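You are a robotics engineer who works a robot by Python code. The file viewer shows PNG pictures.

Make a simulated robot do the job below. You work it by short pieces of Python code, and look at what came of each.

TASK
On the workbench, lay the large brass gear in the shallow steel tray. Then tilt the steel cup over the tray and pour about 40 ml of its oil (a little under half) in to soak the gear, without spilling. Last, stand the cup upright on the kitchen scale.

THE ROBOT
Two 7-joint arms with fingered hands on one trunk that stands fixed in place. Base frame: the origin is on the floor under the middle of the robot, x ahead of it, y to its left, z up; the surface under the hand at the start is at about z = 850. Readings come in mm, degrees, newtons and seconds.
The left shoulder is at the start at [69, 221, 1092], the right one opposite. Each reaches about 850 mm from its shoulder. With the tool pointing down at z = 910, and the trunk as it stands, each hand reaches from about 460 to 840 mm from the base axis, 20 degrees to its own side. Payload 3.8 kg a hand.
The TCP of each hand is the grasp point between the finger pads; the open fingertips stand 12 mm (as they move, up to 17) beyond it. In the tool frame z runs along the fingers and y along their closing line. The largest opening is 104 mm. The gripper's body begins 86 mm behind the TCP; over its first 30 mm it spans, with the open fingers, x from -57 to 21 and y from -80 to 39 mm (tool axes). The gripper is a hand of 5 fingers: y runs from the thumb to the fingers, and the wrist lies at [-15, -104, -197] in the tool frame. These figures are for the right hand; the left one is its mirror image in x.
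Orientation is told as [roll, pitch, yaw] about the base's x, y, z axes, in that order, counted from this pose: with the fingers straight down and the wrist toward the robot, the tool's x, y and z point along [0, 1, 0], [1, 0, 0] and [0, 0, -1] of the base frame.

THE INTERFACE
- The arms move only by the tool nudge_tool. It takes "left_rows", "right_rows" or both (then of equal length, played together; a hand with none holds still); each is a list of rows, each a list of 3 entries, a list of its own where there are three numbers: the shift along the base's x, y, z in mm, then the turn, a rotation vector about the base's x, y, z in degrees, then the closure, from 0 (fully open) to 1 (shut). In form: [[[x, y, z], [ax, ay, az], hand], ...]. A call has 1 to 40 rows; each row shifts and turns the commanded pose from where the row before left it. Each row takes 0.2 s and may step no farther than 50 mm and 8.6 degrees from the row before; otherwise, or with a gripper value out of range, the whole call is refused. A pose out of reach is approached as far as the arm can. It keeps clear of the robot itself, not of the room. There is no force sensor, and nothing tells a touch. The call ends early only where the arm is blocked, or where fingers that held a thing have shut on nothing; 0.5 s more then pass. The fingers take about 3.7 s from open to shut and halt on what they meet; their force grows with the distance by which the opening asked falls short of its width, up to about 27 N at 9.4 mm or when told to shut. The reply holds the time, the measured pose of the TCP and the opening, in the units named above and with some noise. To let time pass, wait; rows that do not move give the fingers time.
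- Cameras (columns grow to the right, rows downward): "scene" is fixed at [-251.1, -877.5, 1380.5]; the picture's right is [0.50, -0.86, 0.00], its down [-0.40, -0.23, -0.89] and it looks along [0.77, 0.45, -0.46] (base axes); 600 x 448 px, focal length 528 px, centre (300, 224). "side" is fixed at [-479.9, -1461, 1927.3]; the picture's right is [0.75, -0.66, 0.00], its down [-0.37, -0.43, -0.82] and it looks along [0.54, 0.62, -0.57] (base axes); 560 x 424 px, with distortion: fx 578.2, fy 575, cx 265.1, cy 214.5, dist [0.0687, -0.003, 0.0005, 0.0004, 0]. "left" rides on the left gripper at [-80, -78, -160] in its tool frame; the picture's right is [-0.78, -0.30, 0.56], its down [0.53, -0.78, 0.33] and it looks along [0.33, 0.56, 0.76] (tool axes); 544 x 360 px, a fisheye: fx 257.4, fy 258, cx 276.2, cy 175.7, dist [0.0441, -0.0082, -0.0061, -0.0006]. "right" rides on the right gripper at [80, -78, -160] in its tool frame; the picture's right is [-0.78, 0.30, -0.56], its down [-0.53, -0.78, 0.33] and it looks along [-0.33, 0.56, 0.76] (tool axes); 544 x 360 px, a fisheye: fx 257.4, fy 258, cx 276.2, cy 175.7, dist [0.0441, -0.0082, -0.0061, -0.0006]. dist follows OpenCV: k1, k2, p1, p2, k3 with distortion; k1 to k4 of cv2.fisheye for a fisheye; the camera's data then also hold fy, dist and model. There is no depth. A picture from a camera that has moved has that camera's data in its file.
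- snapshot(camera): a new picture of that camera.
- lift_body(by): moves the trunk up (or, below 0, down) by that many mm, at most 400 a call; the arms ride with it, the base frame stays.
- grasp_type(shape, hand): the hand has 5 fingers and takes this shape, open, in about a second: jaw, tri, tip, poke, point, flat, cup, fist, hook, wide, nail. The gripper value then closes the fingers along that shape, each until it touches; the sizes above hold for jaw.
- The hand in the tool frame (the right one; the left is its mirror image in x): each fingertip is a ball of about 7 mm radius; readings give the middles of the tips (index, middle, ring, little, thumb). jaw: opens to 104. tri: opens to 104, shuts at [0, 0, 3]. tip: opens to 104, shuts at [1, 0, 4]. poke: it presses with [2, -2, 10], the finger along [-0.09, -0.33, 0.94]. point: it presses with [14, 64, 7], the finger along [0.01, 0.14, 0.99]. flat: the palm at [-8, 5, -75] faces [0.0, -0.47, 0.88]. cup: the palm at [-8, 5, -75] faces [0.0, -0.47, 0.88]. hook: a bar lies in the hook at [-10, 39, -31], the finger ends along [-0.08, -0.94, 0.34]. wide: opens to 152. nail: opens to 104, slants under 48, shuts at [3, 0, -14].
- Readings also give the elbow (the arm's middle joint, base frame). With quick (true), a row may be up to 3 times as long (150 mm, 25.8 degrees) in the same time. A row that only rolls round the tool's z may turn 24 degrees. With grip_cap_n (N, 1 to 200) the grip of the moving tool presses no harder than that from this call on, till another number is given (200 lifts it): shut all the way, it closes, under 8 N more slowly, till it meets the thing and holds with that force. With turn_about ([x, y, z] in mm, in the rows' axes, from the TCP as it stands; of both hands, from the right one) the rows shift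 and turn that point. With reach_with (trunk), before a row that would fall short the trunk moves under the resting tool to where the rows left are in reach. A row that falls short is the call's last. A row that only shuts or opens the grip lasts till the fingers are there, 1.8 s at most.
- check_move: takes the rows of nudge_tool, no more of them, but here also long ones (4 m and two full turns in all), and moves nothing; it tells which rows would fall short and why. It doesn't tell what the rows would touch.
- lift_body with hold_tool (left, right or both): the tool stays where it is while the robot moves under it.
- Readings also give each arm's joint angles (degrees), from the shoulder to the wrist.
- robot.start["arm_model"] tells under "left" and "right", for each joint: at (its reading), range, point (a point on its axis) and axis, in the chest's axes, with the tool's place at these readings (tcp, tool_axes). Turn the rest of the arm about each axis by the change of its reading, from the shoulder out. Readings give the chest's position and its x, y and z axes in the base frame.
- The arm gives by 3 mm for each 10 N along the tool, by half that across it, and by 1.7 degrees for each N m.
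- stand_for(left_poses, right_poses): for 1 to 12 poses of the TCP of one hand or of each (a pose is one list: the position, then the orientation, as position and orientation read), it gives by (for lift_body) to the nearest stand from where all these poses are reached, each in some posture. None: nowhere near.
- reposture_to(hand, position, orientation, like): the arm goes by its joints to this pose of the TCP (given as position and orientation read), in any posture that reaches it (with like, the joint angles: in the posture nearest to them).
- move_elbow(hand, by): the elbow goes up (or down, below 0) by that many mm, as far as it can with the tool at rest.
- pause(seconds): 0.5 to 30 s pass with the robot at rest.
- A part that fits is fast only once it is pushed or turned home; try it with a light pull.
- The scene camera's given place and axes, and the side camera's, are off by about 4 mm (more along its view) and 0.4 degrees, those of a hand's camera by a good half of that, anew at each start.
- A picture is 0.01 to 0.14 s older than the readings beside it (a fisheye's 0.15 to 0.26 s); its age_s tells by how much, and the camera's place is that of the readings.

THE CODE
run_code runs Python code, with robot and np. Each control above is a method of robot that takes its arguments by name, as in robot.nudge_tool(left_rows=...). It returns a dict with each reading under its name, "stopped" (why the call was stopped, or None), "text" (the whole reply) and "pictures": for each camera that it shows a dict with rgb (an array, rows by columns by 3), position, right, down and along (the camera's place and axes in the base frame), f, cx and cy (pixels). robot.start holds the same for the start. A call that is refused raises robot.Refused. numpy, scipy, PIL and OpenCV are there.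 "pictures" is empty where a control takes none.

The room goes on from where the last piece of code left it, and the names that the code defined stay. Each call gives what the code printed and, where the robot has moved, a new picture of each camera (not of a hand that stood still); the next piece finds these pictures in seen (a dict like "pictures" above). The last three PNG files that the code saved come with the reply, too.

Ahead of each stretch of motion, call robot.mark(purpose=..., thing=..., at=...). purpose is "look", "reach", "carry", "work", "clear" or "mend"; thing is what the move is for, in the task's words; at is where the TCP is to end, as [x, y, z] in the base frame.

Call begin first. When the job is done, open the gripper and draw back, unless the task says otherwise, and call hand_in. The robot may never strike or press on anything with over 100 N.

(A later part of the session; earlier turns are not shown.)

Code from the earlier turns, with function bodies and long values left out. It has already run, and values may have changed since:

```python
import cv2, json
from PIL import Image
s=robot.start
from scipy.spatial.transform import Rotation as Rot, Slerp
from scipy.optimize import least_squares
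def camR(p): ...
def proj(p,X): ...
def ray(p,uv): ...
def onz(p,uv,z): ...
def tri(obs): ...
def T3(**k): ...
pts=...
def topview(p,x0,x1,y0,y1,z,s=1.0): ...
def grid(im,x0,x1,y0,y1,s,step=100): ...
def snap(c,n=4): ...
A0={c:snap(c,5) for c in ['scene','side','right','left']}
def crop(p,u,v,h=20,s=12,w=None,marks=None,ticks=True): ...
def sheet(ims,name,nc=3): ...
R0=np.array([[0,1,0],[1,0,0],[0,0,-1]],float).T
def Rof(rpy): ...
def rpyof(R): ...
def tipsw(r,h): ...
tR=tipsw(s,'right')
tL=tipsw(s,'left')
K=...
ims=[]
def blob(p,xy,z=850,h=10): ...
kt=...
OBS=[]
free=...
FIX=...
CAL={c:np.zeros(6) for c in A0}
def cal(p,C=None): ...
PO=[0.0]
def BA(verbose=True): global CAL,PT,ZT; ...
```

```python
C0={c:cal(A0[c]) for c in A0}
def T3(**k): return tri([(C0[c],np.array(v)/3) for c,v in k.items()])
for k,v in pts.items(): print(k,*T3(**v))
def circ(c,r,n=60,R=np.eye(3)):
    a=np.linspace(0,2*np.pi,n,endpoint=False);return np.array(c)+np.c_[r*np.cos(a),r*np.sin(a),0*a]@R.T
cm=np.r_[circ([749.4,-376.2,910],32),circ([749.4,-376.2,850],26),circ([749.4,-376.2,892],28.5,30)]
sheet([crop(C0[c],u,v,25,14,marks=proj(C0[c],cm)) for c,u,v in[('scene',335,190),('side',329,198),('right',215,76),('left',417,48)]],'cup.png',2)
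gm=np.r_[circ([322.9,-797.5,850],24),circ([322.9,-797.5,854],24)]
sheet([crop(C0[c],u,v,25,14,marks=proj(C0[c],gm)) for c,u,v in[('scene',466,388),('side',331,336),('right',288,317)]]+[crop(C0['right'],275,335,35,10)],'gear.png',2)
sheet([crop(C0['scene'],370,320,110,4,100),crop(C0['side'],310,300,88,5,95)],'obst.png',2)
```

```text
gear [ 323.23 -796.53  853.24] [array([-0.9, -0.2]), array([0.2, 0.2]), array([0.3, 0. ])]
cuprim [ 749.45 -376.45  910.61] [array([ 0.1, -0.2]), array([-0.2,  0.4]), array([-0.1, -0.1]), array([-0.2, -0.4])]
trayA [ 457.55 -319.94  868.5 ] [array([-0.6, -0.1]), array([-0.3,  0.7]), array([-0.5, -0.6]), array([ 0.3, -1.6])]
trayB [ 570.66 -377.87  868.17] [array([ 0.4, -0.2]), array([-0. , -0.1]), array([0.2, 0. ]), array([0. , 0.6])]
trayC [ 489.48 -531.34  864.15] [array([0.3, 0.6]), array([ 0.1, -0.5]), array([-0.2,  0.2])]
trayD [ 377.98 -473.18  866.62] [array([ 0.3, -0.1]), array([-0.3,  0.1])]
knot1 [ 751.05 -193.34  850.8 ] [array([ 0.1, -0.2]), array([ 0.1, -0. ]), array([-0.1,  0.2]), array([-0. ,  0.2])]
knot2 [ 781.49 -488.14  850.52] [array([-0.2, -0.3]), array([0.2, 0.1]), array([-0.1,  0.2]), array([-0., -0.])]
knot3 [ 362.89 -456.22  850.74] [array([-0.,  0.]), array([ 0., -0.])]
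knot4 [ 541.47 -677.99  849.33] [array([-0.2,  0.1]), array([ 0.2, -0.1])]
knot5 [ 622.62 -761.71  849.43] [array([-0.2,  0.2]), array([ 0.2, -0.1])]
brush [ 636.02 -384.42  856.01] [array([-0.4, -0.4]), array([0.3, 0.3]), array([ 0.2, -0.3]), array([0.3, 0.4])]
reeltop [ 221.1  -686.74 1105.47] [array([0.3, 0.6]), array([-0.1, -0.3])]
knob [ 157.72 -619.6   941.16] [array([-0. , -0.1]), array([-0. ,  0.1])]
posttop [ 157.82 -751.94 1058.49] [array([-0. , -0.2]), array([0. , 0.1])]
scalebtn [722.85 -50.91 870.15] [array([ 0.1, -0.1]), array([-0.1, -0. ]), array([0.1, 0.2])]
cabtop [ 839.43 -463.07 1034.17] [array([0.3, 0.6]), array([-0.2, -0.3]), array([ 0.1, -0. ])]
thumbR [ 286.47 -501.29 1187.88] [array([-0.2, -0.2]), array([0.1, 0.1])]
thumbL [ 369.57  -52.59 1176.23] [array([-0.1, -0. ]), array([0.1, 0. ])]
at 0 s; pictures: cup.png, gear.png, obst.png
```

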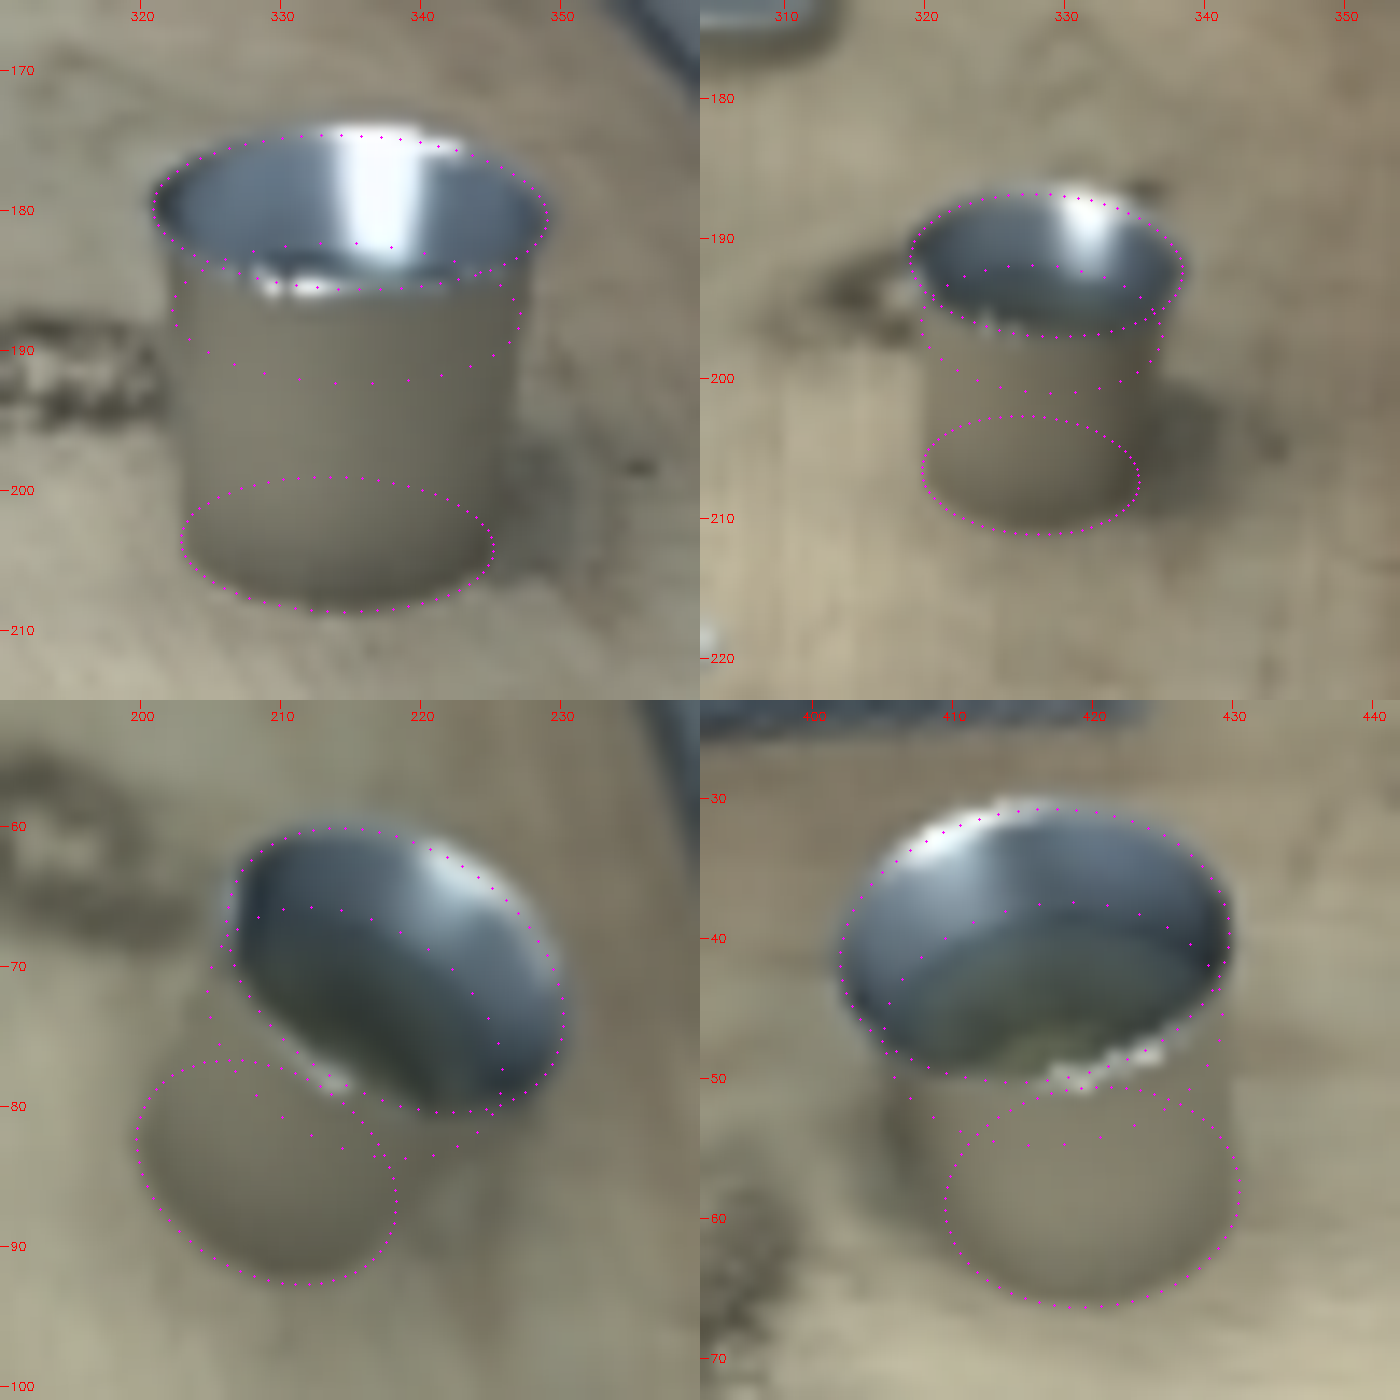

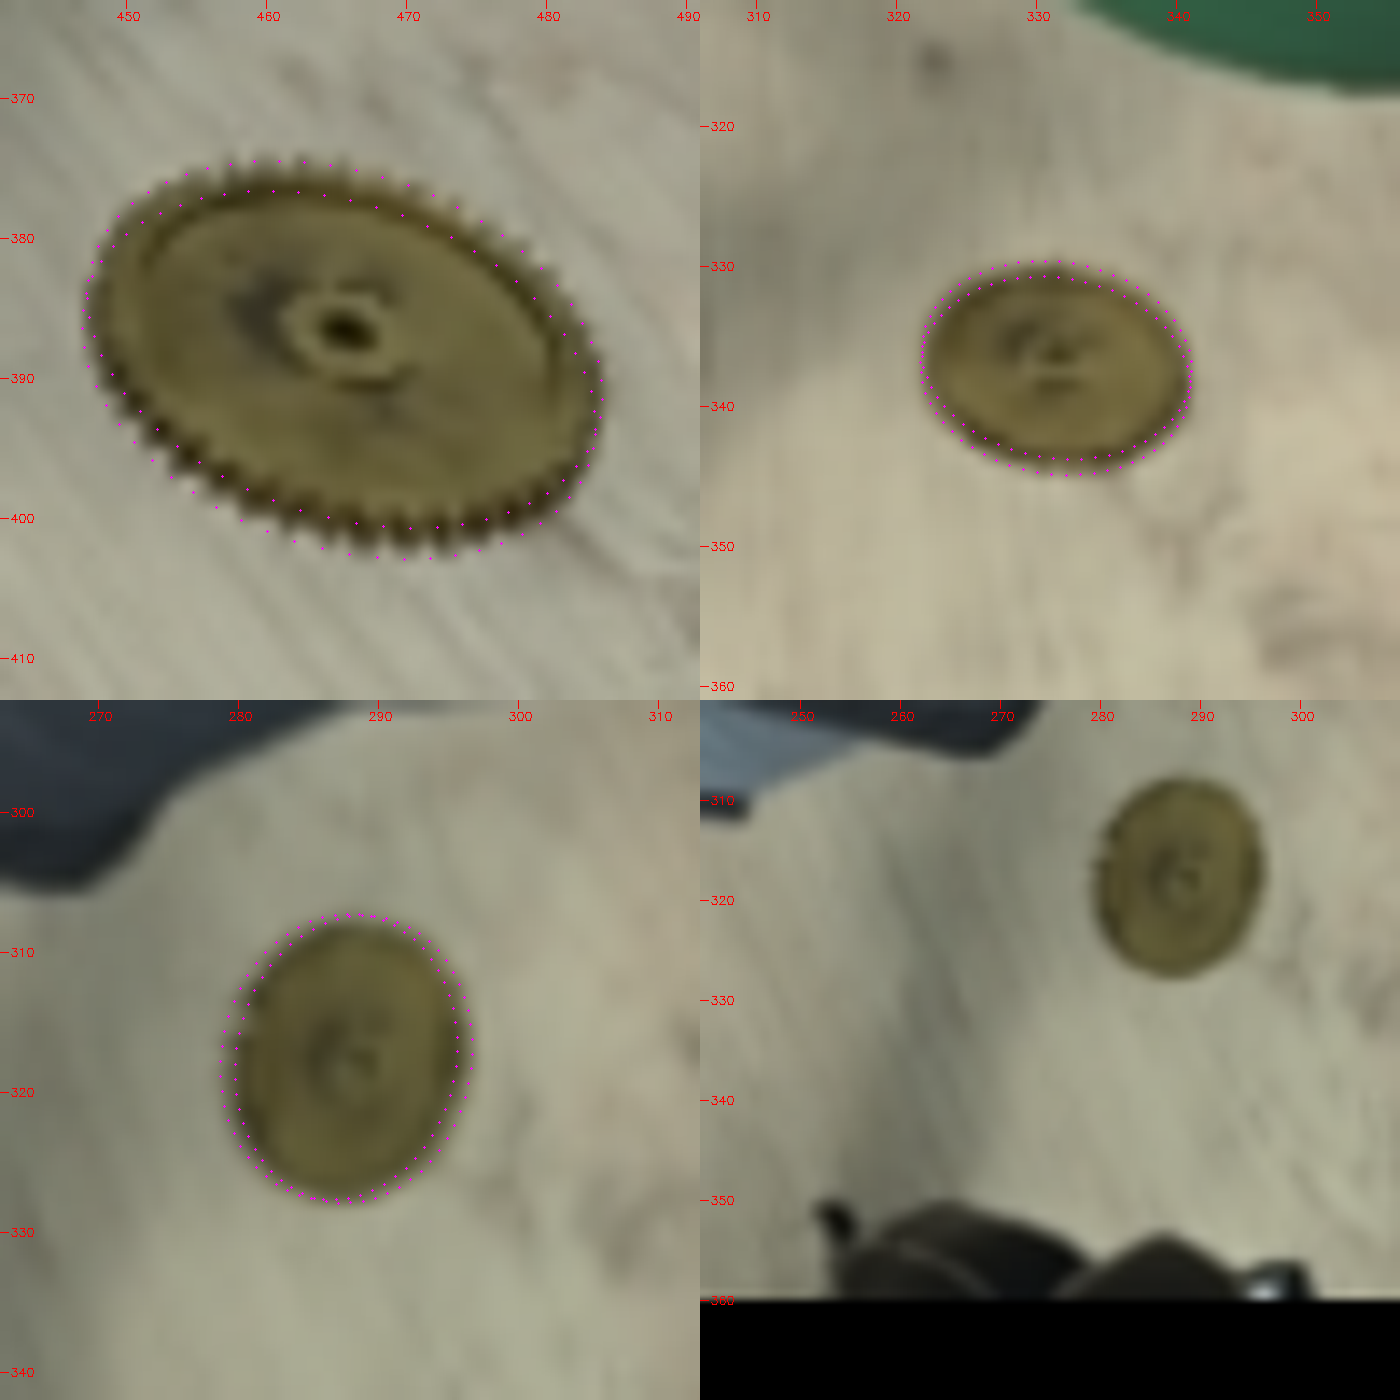

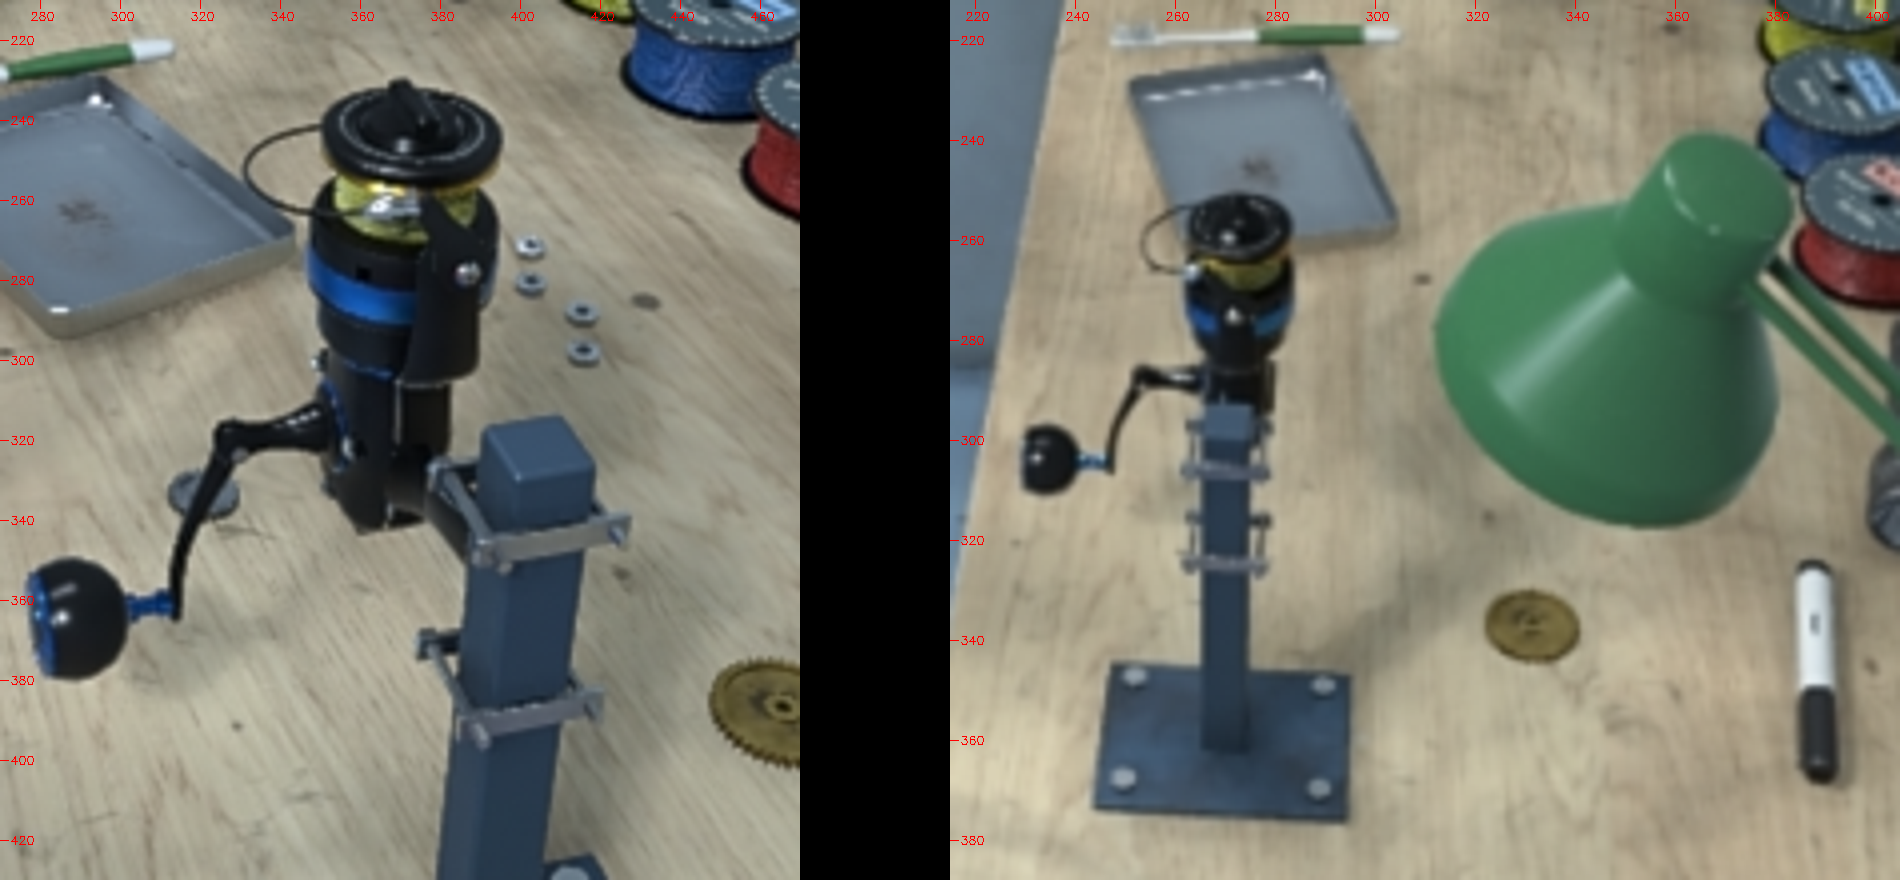

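```python
print('lamp left',tri([(C0['scene'],(569,200)),(C0['side'],(311.8,277.5))]))
print('lamp base',onz(C0['side'],(425,430),865),onz(C0['right'],(370,360),865))
print('post foot',onz(C0['side'],(270,362.5),850),[onz(C0['side'],uv,856) for uv in[(247.5,344.5),(295,347),(294.5,375),(243.5,372.5)]])
print('reel screw',tri([(C0['scene'],(387,278)),(C0['side'],(272,275)),(C0['right'],(296.5,359))]))
print('spool top',tri([(C0['scene'],(373,243.5)),(C0['side'],(273,256.8))]))
for nm,uv in dict(a=(802,424),b=(958,440),c=(1033,211),d=(880,218)).items(): print('scale',nm,onz(C0['left'],np.array(uv)/3,869))
AM=s['arm_model']['right']
def FK(q,r=s):
    Rc=np.array(r['chest axes']).T;pc=np.array(r['chest position'])
    R=np.eye(3);t=np.zeros(3);P=[];Ax=[]
    for i in range(7):
        a=np.array(AM['axis'][i]);a/=np.linalg.norm(a);p=np.array(AM['point'][i])
        P.append(Rc@(R@p+t)+pc);Ax.append(Rc@R@a)
        Q=Rot.from_rotvec(a*np.radians(q[i]-AM['at'][i])).as_matrix()
        t=R@(p-Q@p)+t;R=R@Q
    return Rc@(R@np.array(AM['tcp'])+t)+pc,Rc@R@np.array(AM['tool_axes']).T,np.array(P),np.array(Ax)
q0=np.array(s['right_joint angles']);print(FK(q0))
LIM=np.array(AM['range'])
def IK(q,p,R,r=s,it=30):
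    q=np.array(q,float)
    for i in range(it):
        x,Q,P,Ax=FK(q,r);e=np.r_[(p-x)/300,Rot.from_matrix(R@Q.T).as_rotvec()]
        if np.linalg.norm(e)<1e-4: break
        J=np.r_[np.cross(Ax,x-P).T/300,Ax.T]
        q=np.clip(q+np.degrees(J.T@np.linalg.solve(J@J.T+1e-4*np.eye(6),e)),LIM[:,0],LIM[:,1])
    return q,np.linalg.norm(e)*300
r=robot.check_move(right_rows=[[[55,-200,-110],[0,0,-80],0],[[-77,-95,-130],[0,0,-40],0],[[0,0,-100],[0,0,0],0]]);print(r)
```

```text
lamp left (array([ 152.81, -871.95, 1207.97]), [array([ 7.7, 15.5]), array([-1.3, -6.4])])
lamp base [  270.21 -1112.5    865.  ] [  269.09 -1129.27   865.  ]
post foot [ 153.38 -756.69  850.  ] [array([ 145.84, -681.51,  856.  ]), array([ 228.59, -764.19,  856.  ]), array([ 168.15, -825.91,  856.  ]), array([  83.25, -742.44,  856.  ])]
reel screw (array([ 238.1 , -691.72, 1040.06]), [array([-8.7,  1.9]), array([ 7.1, -1.6]), array([-2.4,  5.8])])
spool top (array([ 221.7 , -687.79, 1096.12]), [array([-0.2, -0.4]), array([0. , 0.2])])
scale a [797.94  59.17 869.  ]
scale b [688.54 -54.6  869.  ]
scale c [ 841.33 -208.9   869.  ]
scale d [959.42 -95.33 869.  ]
(array([ 346.21, -501.02, 1189.42]), array([[-0.,  1., -0.],
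       [ 1.,  0., -0.],
       [-0., -0., -1.]]), array([[  70.29, -151.5 , 1092.12],
       [  70.29, -220.6 , 1092.11],
       [  71.23, -307.9 , 1085.52],
       [  87.39, -513.5 , 1096.04],
       [ 138.4 , -534.29, 1190.06],
       [ 241.87, -515.87, 1386.78],
       [ 275.01, -515.88, 1342.8 ]]), array([[ 0.  , -1.  , -0.  ],
       [-0.99,  0.  , -0.14],
       [ 0.01, -1.  , -0.08],
       [-0.88, -0.05,  0.47],
       [ 0.46,  0.08,  0.88],
       [ 0.07, -1.  ,  0.06],
       [ 0.6 , -0.  , -0.8 ]]))
{'stopped': None, 'text': 'every row is in reach\nright fingertips at the last pose, as now bent (base frame): [[299.0, -850.0, 846.0], [284.0, -842.0, 845.0], [269.0, -834.0, 849.0], [257.0, -824.0, 868.0], [352.0, -745.0, 847.0]]', 'every row is in reach': '', 'right fingertips at the last pose, as now bent (base frame)': [[299.0, -850.0, 846.0], [284.0, -842.0, 845.0], [269.0, -834.0, 849.0], [257.0, -824.0, 868.0], [352.0, -745.0, 847.0]], 'pictures': {}}
at 0 s; pictures: scene, side
```

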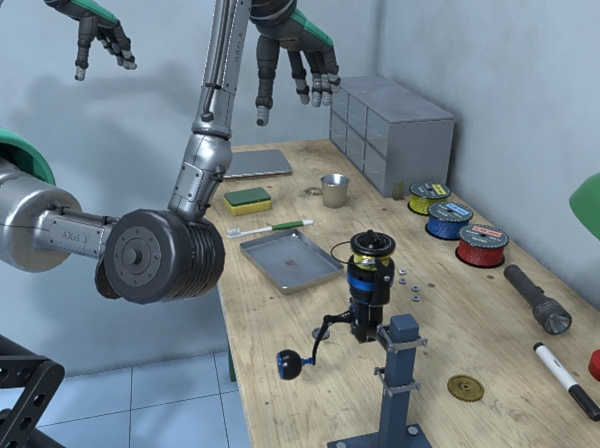

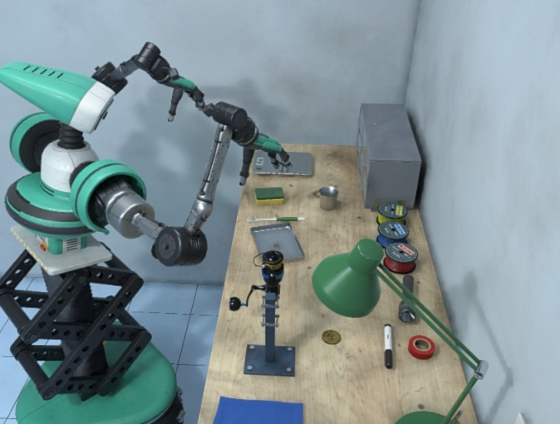

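```python
sp=[(311.8,277.5),(313.5,287),(320,299),(330,309),(341,315),(353,317.5),(366,314.5),(376,305),(380.5,293)]
cp=[(569,201),(572,211),(580,222),(590,232),(599,240)]
def lres(v):
    c=v[:3];R=Rot.from_rotvec([v[3],v[4],0]).as_matrix();X=circ(c,v[5],720,R);r=[]
    for cam,ps in(('side',sp),('scene',cp)):
        uv=proj(C0[cam],X)
        r+=[np.linalg.norm(uv-p,axis=1).min() for p in ps]
    return r
for g in ([200,-920,1180,0.3,0.3,70],[250,-880,1130,0.3,0.3,75]):
    o=least_squares(lres,g,x_scale=[10,10,10,.1,.1,5],diff_step=1e-3);print(o.x,o.cost)
LAMP=o.x
def segd(a,b,X):
    t=np.clip((X-a)@(b-a)/((b-a)@(b-a)),0,1);return np.linalg.norm(X-a-np.outer(t,b-a),axis=1)
REEL=np.vstack([circ([221,-688,z],r,24) for z,r in[(1112,12),(1098,24),(1080,24),(1060,28),(1040,27),(1020,22),(1000,25),(975,25)]]+
 [[[221+26*k,-688+26*k,z]] for k in(-1,1) for z in(1030,1055,1080)]+[[[190,-657,1078]],[[158,-620,960]],[[180,-645,1010]]]+[circ([156,-754,z],25,12) for z in(1060,1020,980,940)])
def clear(q,r=s,O=REEL):
    x,R,P,Ax=FK(q,r);T=lambda v:x+R@np.array(v,float)
    d=dict(upper=segd(P[2],P[3],O).min()-35,elbow=segd(P[3]-Ax[3]*40,P[3]+Ax[3]*40,O).min()-50,
      fore1=segd(P[4]-Ax[4]*50,P[4]+Ax[4]*10,O).min()-25,fore=segd(P[4],P[5],O).min()-22,
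      wrist=segd(P[5]-Ax[5]*35,P[5]+Ax[5]*35,O).min()-33,w2=segd(P[5],T([-15,-55,-130]),O).min()-38,
      hand=min(segd(T([-35,-45,-115]),T([-40,35,-65]),O).min()-22,segd(T([-45,35,-65]),T([-43,57,-19]),O).min()-12),cam=segd(T([80,-78,-160]),T([20,-78,-160]),O).min()-25)
    return d
def swivel(q,p,R,ang,r=s):
    q,e=IK(q,p,R,r)
    for i in range(int(abs(ang))):
        x,Q,P,Ax=FK(q,r);J=np.r_[np.cross(Ax,x-P).T/300,Ax.T];n=np.linalg.svd(J)[2][-1]
        u=P[5]-P[1];u/=np.linalg.norm(u);tdir=np.cross(u,P[3]-P[1]);v=sum(np.cross(Ax[j],P[3]-P[j])*n[j] for j in range(3))
        w=v@tdir/(tdir@tdir);q,e=IK(q+np.clip(n/w*np.sign(ang),-8,8),p,R,r)
    return q,e
G=np.array([323,-797.5,850.])
for yaw in(-90,-110,-125,-140,-160):
    q=q0
    for t in np.linspace(0,1,30):
        q,e=IK(q,np.array(s['right_position'])*(1-t)+G*t+[80*np.sin(np.pi*t),0,0],Rof([0,0,yaw*t]))
    for a in(0,30,60,90):
        q2,e=swivel(q,G,Rof([0,0,yaw]),a)
        print(yaw,a,q2.round(0),round(e,1),FK(q2)[2][3].round(0),{k:int(v) for k,v in clear(q2).items()})
```

```text
[ 195.66 -927.18 1179.66    0.34    0.09   68.5 ] 4.313076355960052
[ 269.07 -867.42 1128.93    0.71    0.05   90.21] 11.926391821674514
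-90 0 [  1.  60.  44.  74.  22. -84.  50.] 0.0 [  67. -484.  964.] {'upper': 128, 'elbow': 113, 'fore1': 29, 'fore': -9, 'wrist': 9, 'w2': 22, 'hand': 46, 'cam': 76}
-90 30 [ 24.  47.  49.  74.  -1. -88.  33.] 0.0 [ 128. -449.  918.] {'upper': 143, 'elbow': 117, 'fore1': 57, 'fore': 9, 'wrist': 0, 'w2': 22, 'hand': 46, 'cam': 76}
-90 60 [ 44.  36.  58.  74. -25. -84.  17.] 0.0 [ 203. -411.  913.] {'upper': 183, 'elbow': 149, 'fore1': 112, 'fore': 26, 'wrist': -5, 'w2': 22, 'hand': 46, 'cam': 76}
-90 90 [ 65.  28.  71.  74. -47. -74.   3.] 0.0 [ 272. -380.  951.] {'upper': 230, 'elbow': 196, 'fore1': 159, 'fore': 37, 'wrist': -5, 'w2': 22, 'hand': 46, 'cam': 76}
-110 0 [  6.  68.  30.  67.  24. -92.  73.] 0.0 [  86. -497.  996.] {'upper': 111, 'elbow': 95, 'fore1': 34, 'fore': 3, 'wrist': 47, 'w2': 55, 'hand': 54, 'cam': 104}
-110 30 [ 26.  54.  37.  67.  -2. -95.  58.] 0.0 [ 131. -466.  943.] {'upper': 122, 'elbow': 96, 'fore1': 52, 'fore': 27, 'wrist': 39, 'w2': 55, 'hand': 54, 'cam': 104}
-110 60 [ 43.  41.  49.  67. -29. -91.  43.] 0.0 [ 194. -428.  925.] {'upper': 163, 'elbow': 125, 'fore1': 106, 'fore': 49, 'wrist': 33, 'w2': 55, 'hand': 54, 'cam': 104}
-110 90 [ 61.  31.  63.  67. -53. -80.  31.] 0.0 [ 258. -393.  947.] {'upper': 213, 'elbow': 175, 'fore1': 152, 'fore': 65, 'wrist': 30, 'w2': 55, 'hand': 54, 'cam': 104}
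-125 0 [ 19.  77.   6.  58.  35. -95.  90.] 0.0 [ 108. -505. 1032.] {'upper': 109, 'elbow': 84, 'fore1': 34, 'fore': 9, 'wrist': 78, 'w2': 70, 'hand': 65, 'cam': 123}
-125 30 [  30.   62.   22.   58.    6. -100.   77.] 0.0 [ 136. -483.  979.] {'upper': 104, 'elbow': 85, 'fore1': 50, 'fore': 27, 'wrist': 70, 'w2': 70, 'hand': 65, 'cam': 123}
-125 60 [ 43.  48.  37.  58. -23. -98.  63.] 0.0 [ 183. -451.  950.] {'upper': 136, 'elbow': 98, 'fore1': 92, 'fore': 54, 'wrist': 64, 'w2': 70, 'hand': 65, 'cam': 123}
-125 90 [ 58.  37.  53.  58. -50. -90.  52.] 0.0 [ 238. -417.  953.] {'upper': 183, 'elbow': 140, 'fore1': 132, 'fore': 76, 'wrist': 60, 'w2': 70, 'hand': 65, 'cam': 123}
-140 0 [-41. 107.  17.  45.  88. -82. 108.] 0.0 [ 164. -496. 1127.] {'upper': 134, 'elbow': 107, 'fore1': 52, 'fore': 29, 'wrist': 108, 'w2': 85, 'hand': 72, 'cam': 140}
-140 30 [-66. 100.  62.  45.  67. -90. 107.] 0.0 [ 149. -503. 1095.] {'upper': 125, 'elbow': 100, 'fore1': 44, 'fore': 19, 'wrist': 107, 'w2': 85, 'hand': 72, 'cam': 140}
-140 60 [-66. 100.  62.  45.  67. -90. 107.] 0.0 [ 149. -503. 1095.] {'upper': 125, 'elbow': 100, 'fore1': 44, 'fore': 19, 'wrist': 107, 'w2': 85, 'hand': 72, 'cam': 140}
-140 90 [-66. 100.  62.  45.  67. -90. 107.] 0.0 [ 149. -503. 1095.] {'upper': 125, 'elbow': 100, 'fore1': 44, 'fore': 19, 'wrist': 107, 'w2': 85, 'hand': 72, 'cam': 140}
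-160 0 [-66. 122.  13.  11. 131. -90. 106.] 18.1 [ 233. -464. 1098.] {'upper': 163, 'elbow': 122, 'fore1': 87, 'fore': 76, 'wrist': 128, 'w2': 112, 'hand': 71, 'cam': 159}
-160 30 [-66. 122.  12.   3. 134. -93. 102.] 136.9 [ 233. -465. 1098.] {'upper': 163, 'elbow': 122, 'fore1': 90, 'fore': 78, 'wrist': 123, 'w2': 103, 'hand': 67, 'cam': 154}
-160 60 [-66. 124.  11.   2. 135. -97.  99.] 224.9 [ 240. -460. 1099.] {'upper': 168, 'elbow': 126, 'fore1': 101, 'fore': 92, 'wrist': 135, 'w2': 110, 'hand': 66, 'cam': 161}
-160 90 [-66. 125.  18.   2. 137. -95. 100.] 23.9 [ 246. -456. 1101.] {'upper': 172, 'elbow': 131, 'fore1': 106, 'fore': 98, 'wrist': 137, 'w2': 125, 'hand': 88, 'cam': 171}
at 0 s; pictures: none, as the robot has not moved
```

```python
from scipy.interpolate import CubicSpline, PchipInterpolator
from scipy.spatial.transform import RotationSpline
CUR=dict(p=np.array(s['right_position']),R=Rof(s['right_orientation']),g=0.0,r=s)
def ease(n,a=0.3):
    t=(np.arange(n)+0.5)/n;v=np.minimum(1,np.minimum(t,1-t)/a);v=np.sin(v*np.pi/2);return np.cumsum(v)/v.sum()
def path(wps,n,ts=None,a=0.3):
    ps=[CUR['p']]+[np.array(w[0],float) for w in wps];Rs=[CUR['R']]+[w[1] for w in wps];gs=[CUR['g']]+[w[2] for w in wps]
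    if ts is None:
        d=[max(np.linalg.norm(ps[i+1]-ps[i]),4*np.degrees(Rot.from_matrix(Rs[i+1]@Rs[i].T).magnitude()),1) for i in range(len(wps))]
        ts=np.r_[0,np.cumsum(d)]/sum(d)
    t=np.clip(ease(n,a),0,1)
    P=PchipInterpolator(ts,np.array(ps))(t);R=RotationSpline(ts,Rot.from_matrix(Rs))(t).as_matrix() if len(wps)>1 else Slerp(ts,Rot.from_matrix(Rs))(t).as_matrix()
    return list(zip(P,R,np.interp(t,ts,gs)))
def rows_of(ps):
    p=CUR['p'];R=CUR['R'];rows=[]
    for P,Q,g in ps:
        rows.append([[float(x) for x in P-p],[float(x) for x in Rot.from_matrix(Q@R.T).as_rotvec(degrees=True)],float(g)]);p=P;R=Q
    return rows
def show(r):
    print('t',r['t'],'stopped',r['stopped'])
    for k in['right_position','right_orientation','right_width','right_fingertips','right_joint angles','right_elbow','chest position']: print(' ',k,r.get(k))
    print('  cmd',CUR['p'],rpyof(CUR['R']))
    ex=[k for k in r if k not in s]
    for k in ex: print('  +',k,r[k])
def go(ps,**kw):
    r=robot.nudge_tool(right_rows=rows_of(ps),**kw)
    CUR.update(p=ps[-1][0],R=ps[-1][1],g=ps[-1][2],r=r);show(r);return r
def chk(ps):
    rows=rows_of(ps);print('max step',max(np.linalg.norm(x[0]) for x in rows).round(1),max(np.linalg.norm(x[1]) for x in rows).round(1),len(rows))
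    print(robot.check_move(right_rows=rows)['text'])
def simu(ps,sw=0,every=4,O=REEL):
    r=CUR['r'];q=np.array(r['right_joint angles'])
    for i,(P,Q,g) in enumerate(ps):
        q,e=IK(q,P,Q,r)
        if i%every==every-1 or i==len(ps)-1:
            for a in np.atleast_1d(sw):
                q2,e=swivel(q,P,Q,a,r);c=clear(q2,r,O);k=min(c,key=c.get)
                print(i,a,P.round(0),q2.round(0),round(e,1),FK(q2,r)[2][3].round(0),k,int(c[k]))
ps=path([([430,-715,955],Rof([0,0,-100]),0.45)],17)
chk(ps);simu(ps,[-30,0,40])
```

```text
max step 24.6 7.5 17
every row is in reach
right fingertips at the last pose, as now bent (base frame): [[426.0, -773.0, 951.0], [409.0, -771.0, 950.0], [392.0, -768.0, 954.0], [377.0, -763.0, 973.0], [440.0, -656.0, 952.0]]
3 -30 [ 359. -537. 1151.] [ -66.   79.  127.  102.   87. -102.   15.] 0.0 [  36. -512. 1103.] elbow 131
3 0 [ 359. -537. 1151.] [  16.   79.   55.  102.   75. -115.   13.] 0.0 [  89. -512. 1064.] elbow 94
3 40 [ 359. -537. 1151.] [  20.   79.   52.  102.   74. -115.   12.] 3.9 [  93. -512. 1062.] elbow 93
7 -30 [ 385. -601. 1081.] [-66.  77. 112. 103.  69. -96.  38.] 0.0 [  29. -511. 1095.] hand 121
7 0 [ 385. -601. 1081.] [   9.   74.   51.  103.   52. -110.   30.] 0.0 [  86. -507. 1031.] elbow 84
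7 40 [ 385. -601. 1081.] [  26.   68.   41.  103.   44. -115.   25.] 0.7 [ 113. -499. 1011.] elbow 85
11 -30 [ 410. -664. 1011.] [-66.  84.  98.  92.  54. -96.  64.] 0.0 [  66. -514. 1095.] fore1 96
11 0 [ 410. -664. 1011.] [   5.   78.   37.   92.   42. -104.   57.] 0.0 [  89. -510. 1047.] fore1 85
11 40 [ 410. -664. 1011.] [  44.   51.   28.   92.    3. -114.   30.] 0.0 [ 184. -457.  960.] elbow 91
15 -30 [ 429. -713.  958.] [ -3. 120. -10.  74.  88. -72.  90.] 0.0 [ 135. -477. 1220.] hand 121
15 0 [ 429. -713.  958.] [ -7. 101.  17.  74.  63. -89.  86.] 0.0 [ 117. -506. 1143.] fore1 91
15 40 [ 429. -713.  958.] [-66.  94.  88.  74.  51. -96.  82.] 0.0 [ 120. -510. 1102.] fore1 78
16 -30 [ 430. -715.  955.] [ -6. 121. -10.  72.  90. -71.  91.] 0.0 [ 141. -474. 1222.] hand 123
16 0 [ 430. -715.  955.] [ -9. 102.  17.  72.  65. -88.  87.] 0.0 [ 121. -504. 1147.] fore1 93
16 40 [ 430. -715.  955.] [-66.  95.  87.  72.  51. -95.  82.] 0.0 [ 124. -509. 1102.] fore1 78
at 0 s; pictures: scene, side
```

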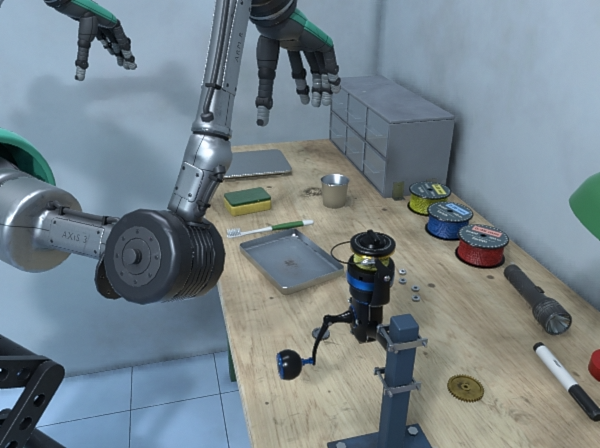

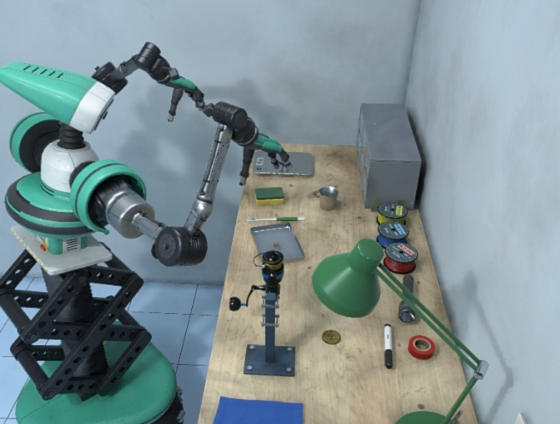

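```python
ps=path([([410,-630,1010],Rof([0,0,-45]),0.3),([405,-735,915],Rof([0,0,-90]),0.45)],16)
chk(ps);simu(ps,[-25,0,40],3)
```

```text
max step 34.1 8.3 16
every row is in reach
right fingertips at the last pose, as now bent (base frame): [[410.0, -793.0, 911.0], [393.0, -794.0, 910.0], [376.0, -794.0, 914.0], [361.0, -792.0, 933.0], [404.0, -676.0, 912.0]]
2 -25 [ 365. -526. 1150.] [ -66.   80.  126.  101.   91. -101.    9.] 0.0 [  39. -512. 1103.] elbow 129
2 0 [ 365. -526. 1150.] [  18.   80.   53.  101.   79. -113.    8.] 0.0 [  91. -512. 1064.] elbow 94
2 40 [ 365. -526. 1150.] [  27.   78.   46.  101.   77. -115.    7.] 2.3 [ 101. -511. 1059.] elbow 92
5 -25 [ 398. -579. 1072.] [-62.  76. 108. 103.  79. -89.  21.] 0.0 [  25. -510. 1088.] fore1 129
5 0 [ 398. -579. 1072.] [  12.   71.   50.  103.   61. -106.   15.] 0.0 [  89. -504. 1018.] elbow 84
5 40 [ 398. -579. 1072.] [  33.   62.   39.  103.   49. -115.    8.] 0.2 [ 135. -487.  989.] elbow 86
8 -25 [ 410. -634. 1005.] [-51.  76.  87.  99.  64. -85.  37.] 0.0 [  31. -511. 1071.] fore 96
8 0 [ 410. -634. 1005.] [  7.  67.  46.  99.  46. -99.  27.] 0.0 [  82. -497.  995.] fore1 87
8 40 [ 410. -634. 1005.] [  44.   42.   39.   99.   10. -113.    1.] 0.0 [ 199. -430.  933.] hand 97
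11 -25 [ 409. -691.  950.] [-50.  79.  75.  91.  53. -84.  59.] 0.0 [  51. -513. 1073.] fore 69
11 0 [ 409. -691.  950.] [  6.  68.  38.  91.  35. -96.  47.] 0.0 [  85. -498.  997.] fore 70
11 40 [ 409. -691.  950.] [  38.   44.   37.   91.    0. -104.   21.] 0.0 [ 181. -435.  924.] wrist 89
14 -25 [ 405. -732.  917.] [-59.  86.  76.  79.  52. -84.  74.] 0.0 [  80. -514. 1088.] fore 51
14 0 [ 405. -732.  917.] [ 12.  73.  23.  79.  33. -94.  63.] 0.0 [  98. -504. 1019.] fore 54
14 40 [ 405. -732.  917.] [  37.   49.   31.   79.   -2. -100.   40.] 0.0 [ 171. -451.  941.] fore 89
15 -25 [ 405. -735.  915.] [-60.  87.  77.  78.  52. -84.  75.] 0.0 [  83. -514. 1089.] fore 50
15 0 [ 405. -735.  915.] [ 13.  74.  21.  78.  33. -94.  65.] 0.0 [ 100. -504. 1022.] fore 53
15 40 [ 405. -735.  915.] [  37.   50.   30.   78.   -2. -100.   42.] 0.0 [ 170. -453.  943.] fore 88
at 0 s; pictures: scene, side
```

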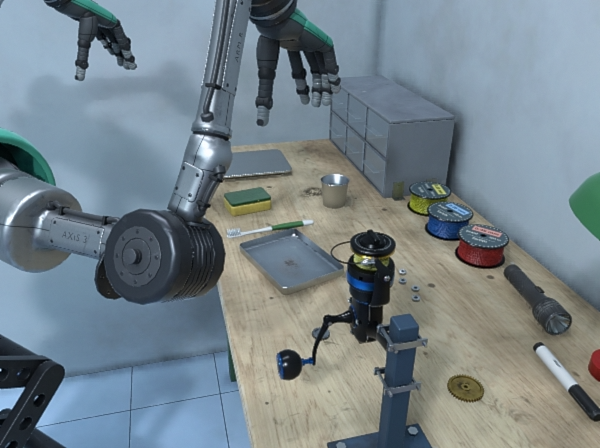

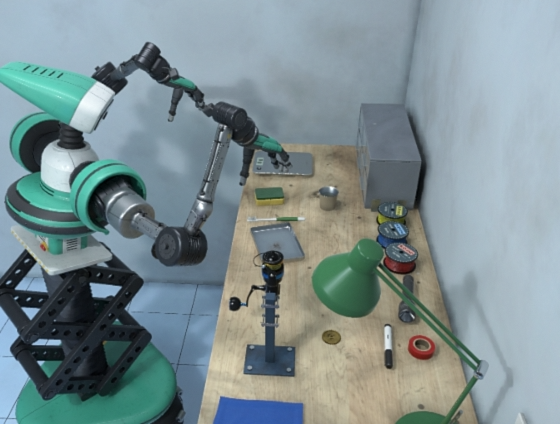

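```python
robot.mark(purpose='reach',thing='large brass gear',at=[323,-797,850])
r=robot.grasp_type(shape='nail',hand='right');show(r)
ps=path([([410,-630,1010],Rof([0,0,-45]),0.28),([405,-735,915],Rof([0,0,-90]),0.40)],16)
r=go(ps)
```

```text
t 0.9 stopped None
  right_position [345.3, -502.1, 1189.8]
  right_orientation [-0.1, 0.0, -0.1]
  right_width 102.9
  right_fingertips [[1.5, 57.6, 2.6], [-9.2, -4.0, -41.8], [-25.2, -8.3, -49.6], [-37.1, -8.2, -56.5], [0.0, -58.9, 2.4]]
  right_joint angles [20.0, 85.5, 53.8, 98.3, 89.6, -115.2, 5.2]
  right_elbow [84.3, -513.7, 1094.2]
  chest position [31.4, 0.4, 1100.1]
  cmd [ 345.4 -502.1 1189.8] [-0.1  0.  -0.1]
t 4.6 stopped None
  right_position [404.9, -734.7, 914.2]
  right_orientation [0.2, 0.2, -90.2]
  right_width 64.8
  right_fingertips [[1.3, 28.3, -1.8], [-9.3, -3.8, -49.3], [-24.8, -7.7, -57.0], [-36.3, -8.2, -63.4], [0.8, -30.0, -2.6]]
  right_joint angles [13.8, 73.7, 21.1, 77.7, 33.4, -93.8, 64.8]
  right_elbow [97.2, -503.9, 1022.4]
  chest position [31.3, 0.4, 1100.3]
  cmd [ 405. -735.  915.] [  0.   0. -90.]
  + right joints allow a turn about the tool's z of [60.0, -100.0]
at 5 s; pictures: scene, right, side
```

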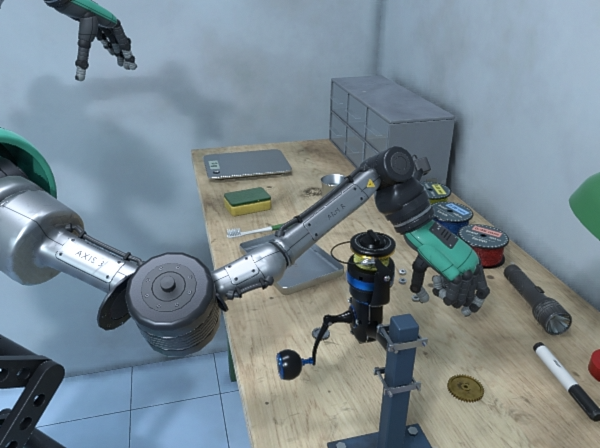

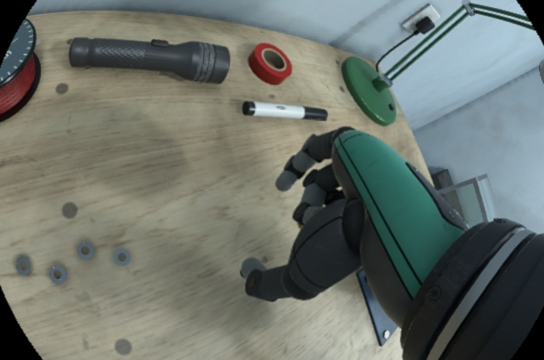

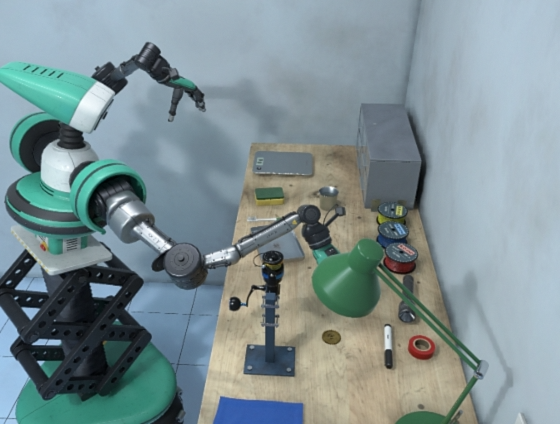

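```python
r1=r
A1={c:snap(c,4) for c in ['scene','side','right']};C1={c:cal(A1[c]) for c in A1}
def bright(im,g=0.6): return (255*(im/255.)**g).astype('u1')
tw=tipsw(r1,'right')
kn=np.array([PT[k] for k in PT if k[0]=='k' and k!='knob'])
sheet([bright(crop(C1['right'],290,220,95,6,65,proj(C1['right'],tw))),bright(crop(C1['scene'],450,285,45,11,45,proj(C1['scene'],tw)))],'a.png',2)
for k in['k4','k5','k7','k13']:
    uv=blob(C1['right'],PT[k][:2]);print(k,uv,proj(C1['right'],PT[k]),onz(C1['right'],uv,850)-PT[k])
print(r1['text'])
```

```text
k4 [ 69.78 210.33] [[ 68.82 206.74]] [-2.3   1.94 -0.08]
k5 [62.09 88.83] [[61.92 86.31]] [-2.29  1.95 -0.08]
k7 [123.37 347.09] [[121.71 343.23]] [-2.36  2.49 -0.08]
k13 [342.06  89.15] [[340.84  88.08]] [-3.32 -0.37 -0.08]
t: 4.6
left_position: [428.2, -56.6, 1177.3]
left_orientation: [0.0, 0.1, 0.1]
left_width: 103.7
left_shape: jaw
left_fingertips: [[-5.7, 57.6, 3.7], [10.9, 58.7, 3.9], [27.6, 59.2, -0.2], [42.8, 57.0, -18.8], [-0.4, -59.2, 2.1]]
left_joint angles: [124.3, 10.2, -62.8, 95.3, 76.7, -115.1, 78.8]
left_elbow: [335.0, 246.8, 1216.5]
right_position: [404.9, -734.7, 914.2]
right_orientation: [0.2, 0.2, -90.2]
right_width: 64.8
right_shape: nail
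right_fingertips: [[1.3, 28.3, -1.8], [-9.3, -3.8, -49.3], [-24.8, -7.7, -57.0], [-36.3, -8.2, -63.4], [0.8, -30.0, -2.6]]
right_joint angles: [13.8, 73.7, 21.1, 77.7, 33.4, -93.8, 64.8]
right_elbow: [97.2, -503.9, 1022.4]
right joints allow a turn about the tool's z of: [60.0, -100.0]
trunk travel left (down, up): [-175.0, 281.0]
chest position: [31.3, 0.4, 1100.3]
chest axes: [[0.9787, 0.0, -0.2053], [0.0, 1.0, 0.0002], [0.2053, -0.0002, 0.9787]]
at 5 s; pictures: a.png
```

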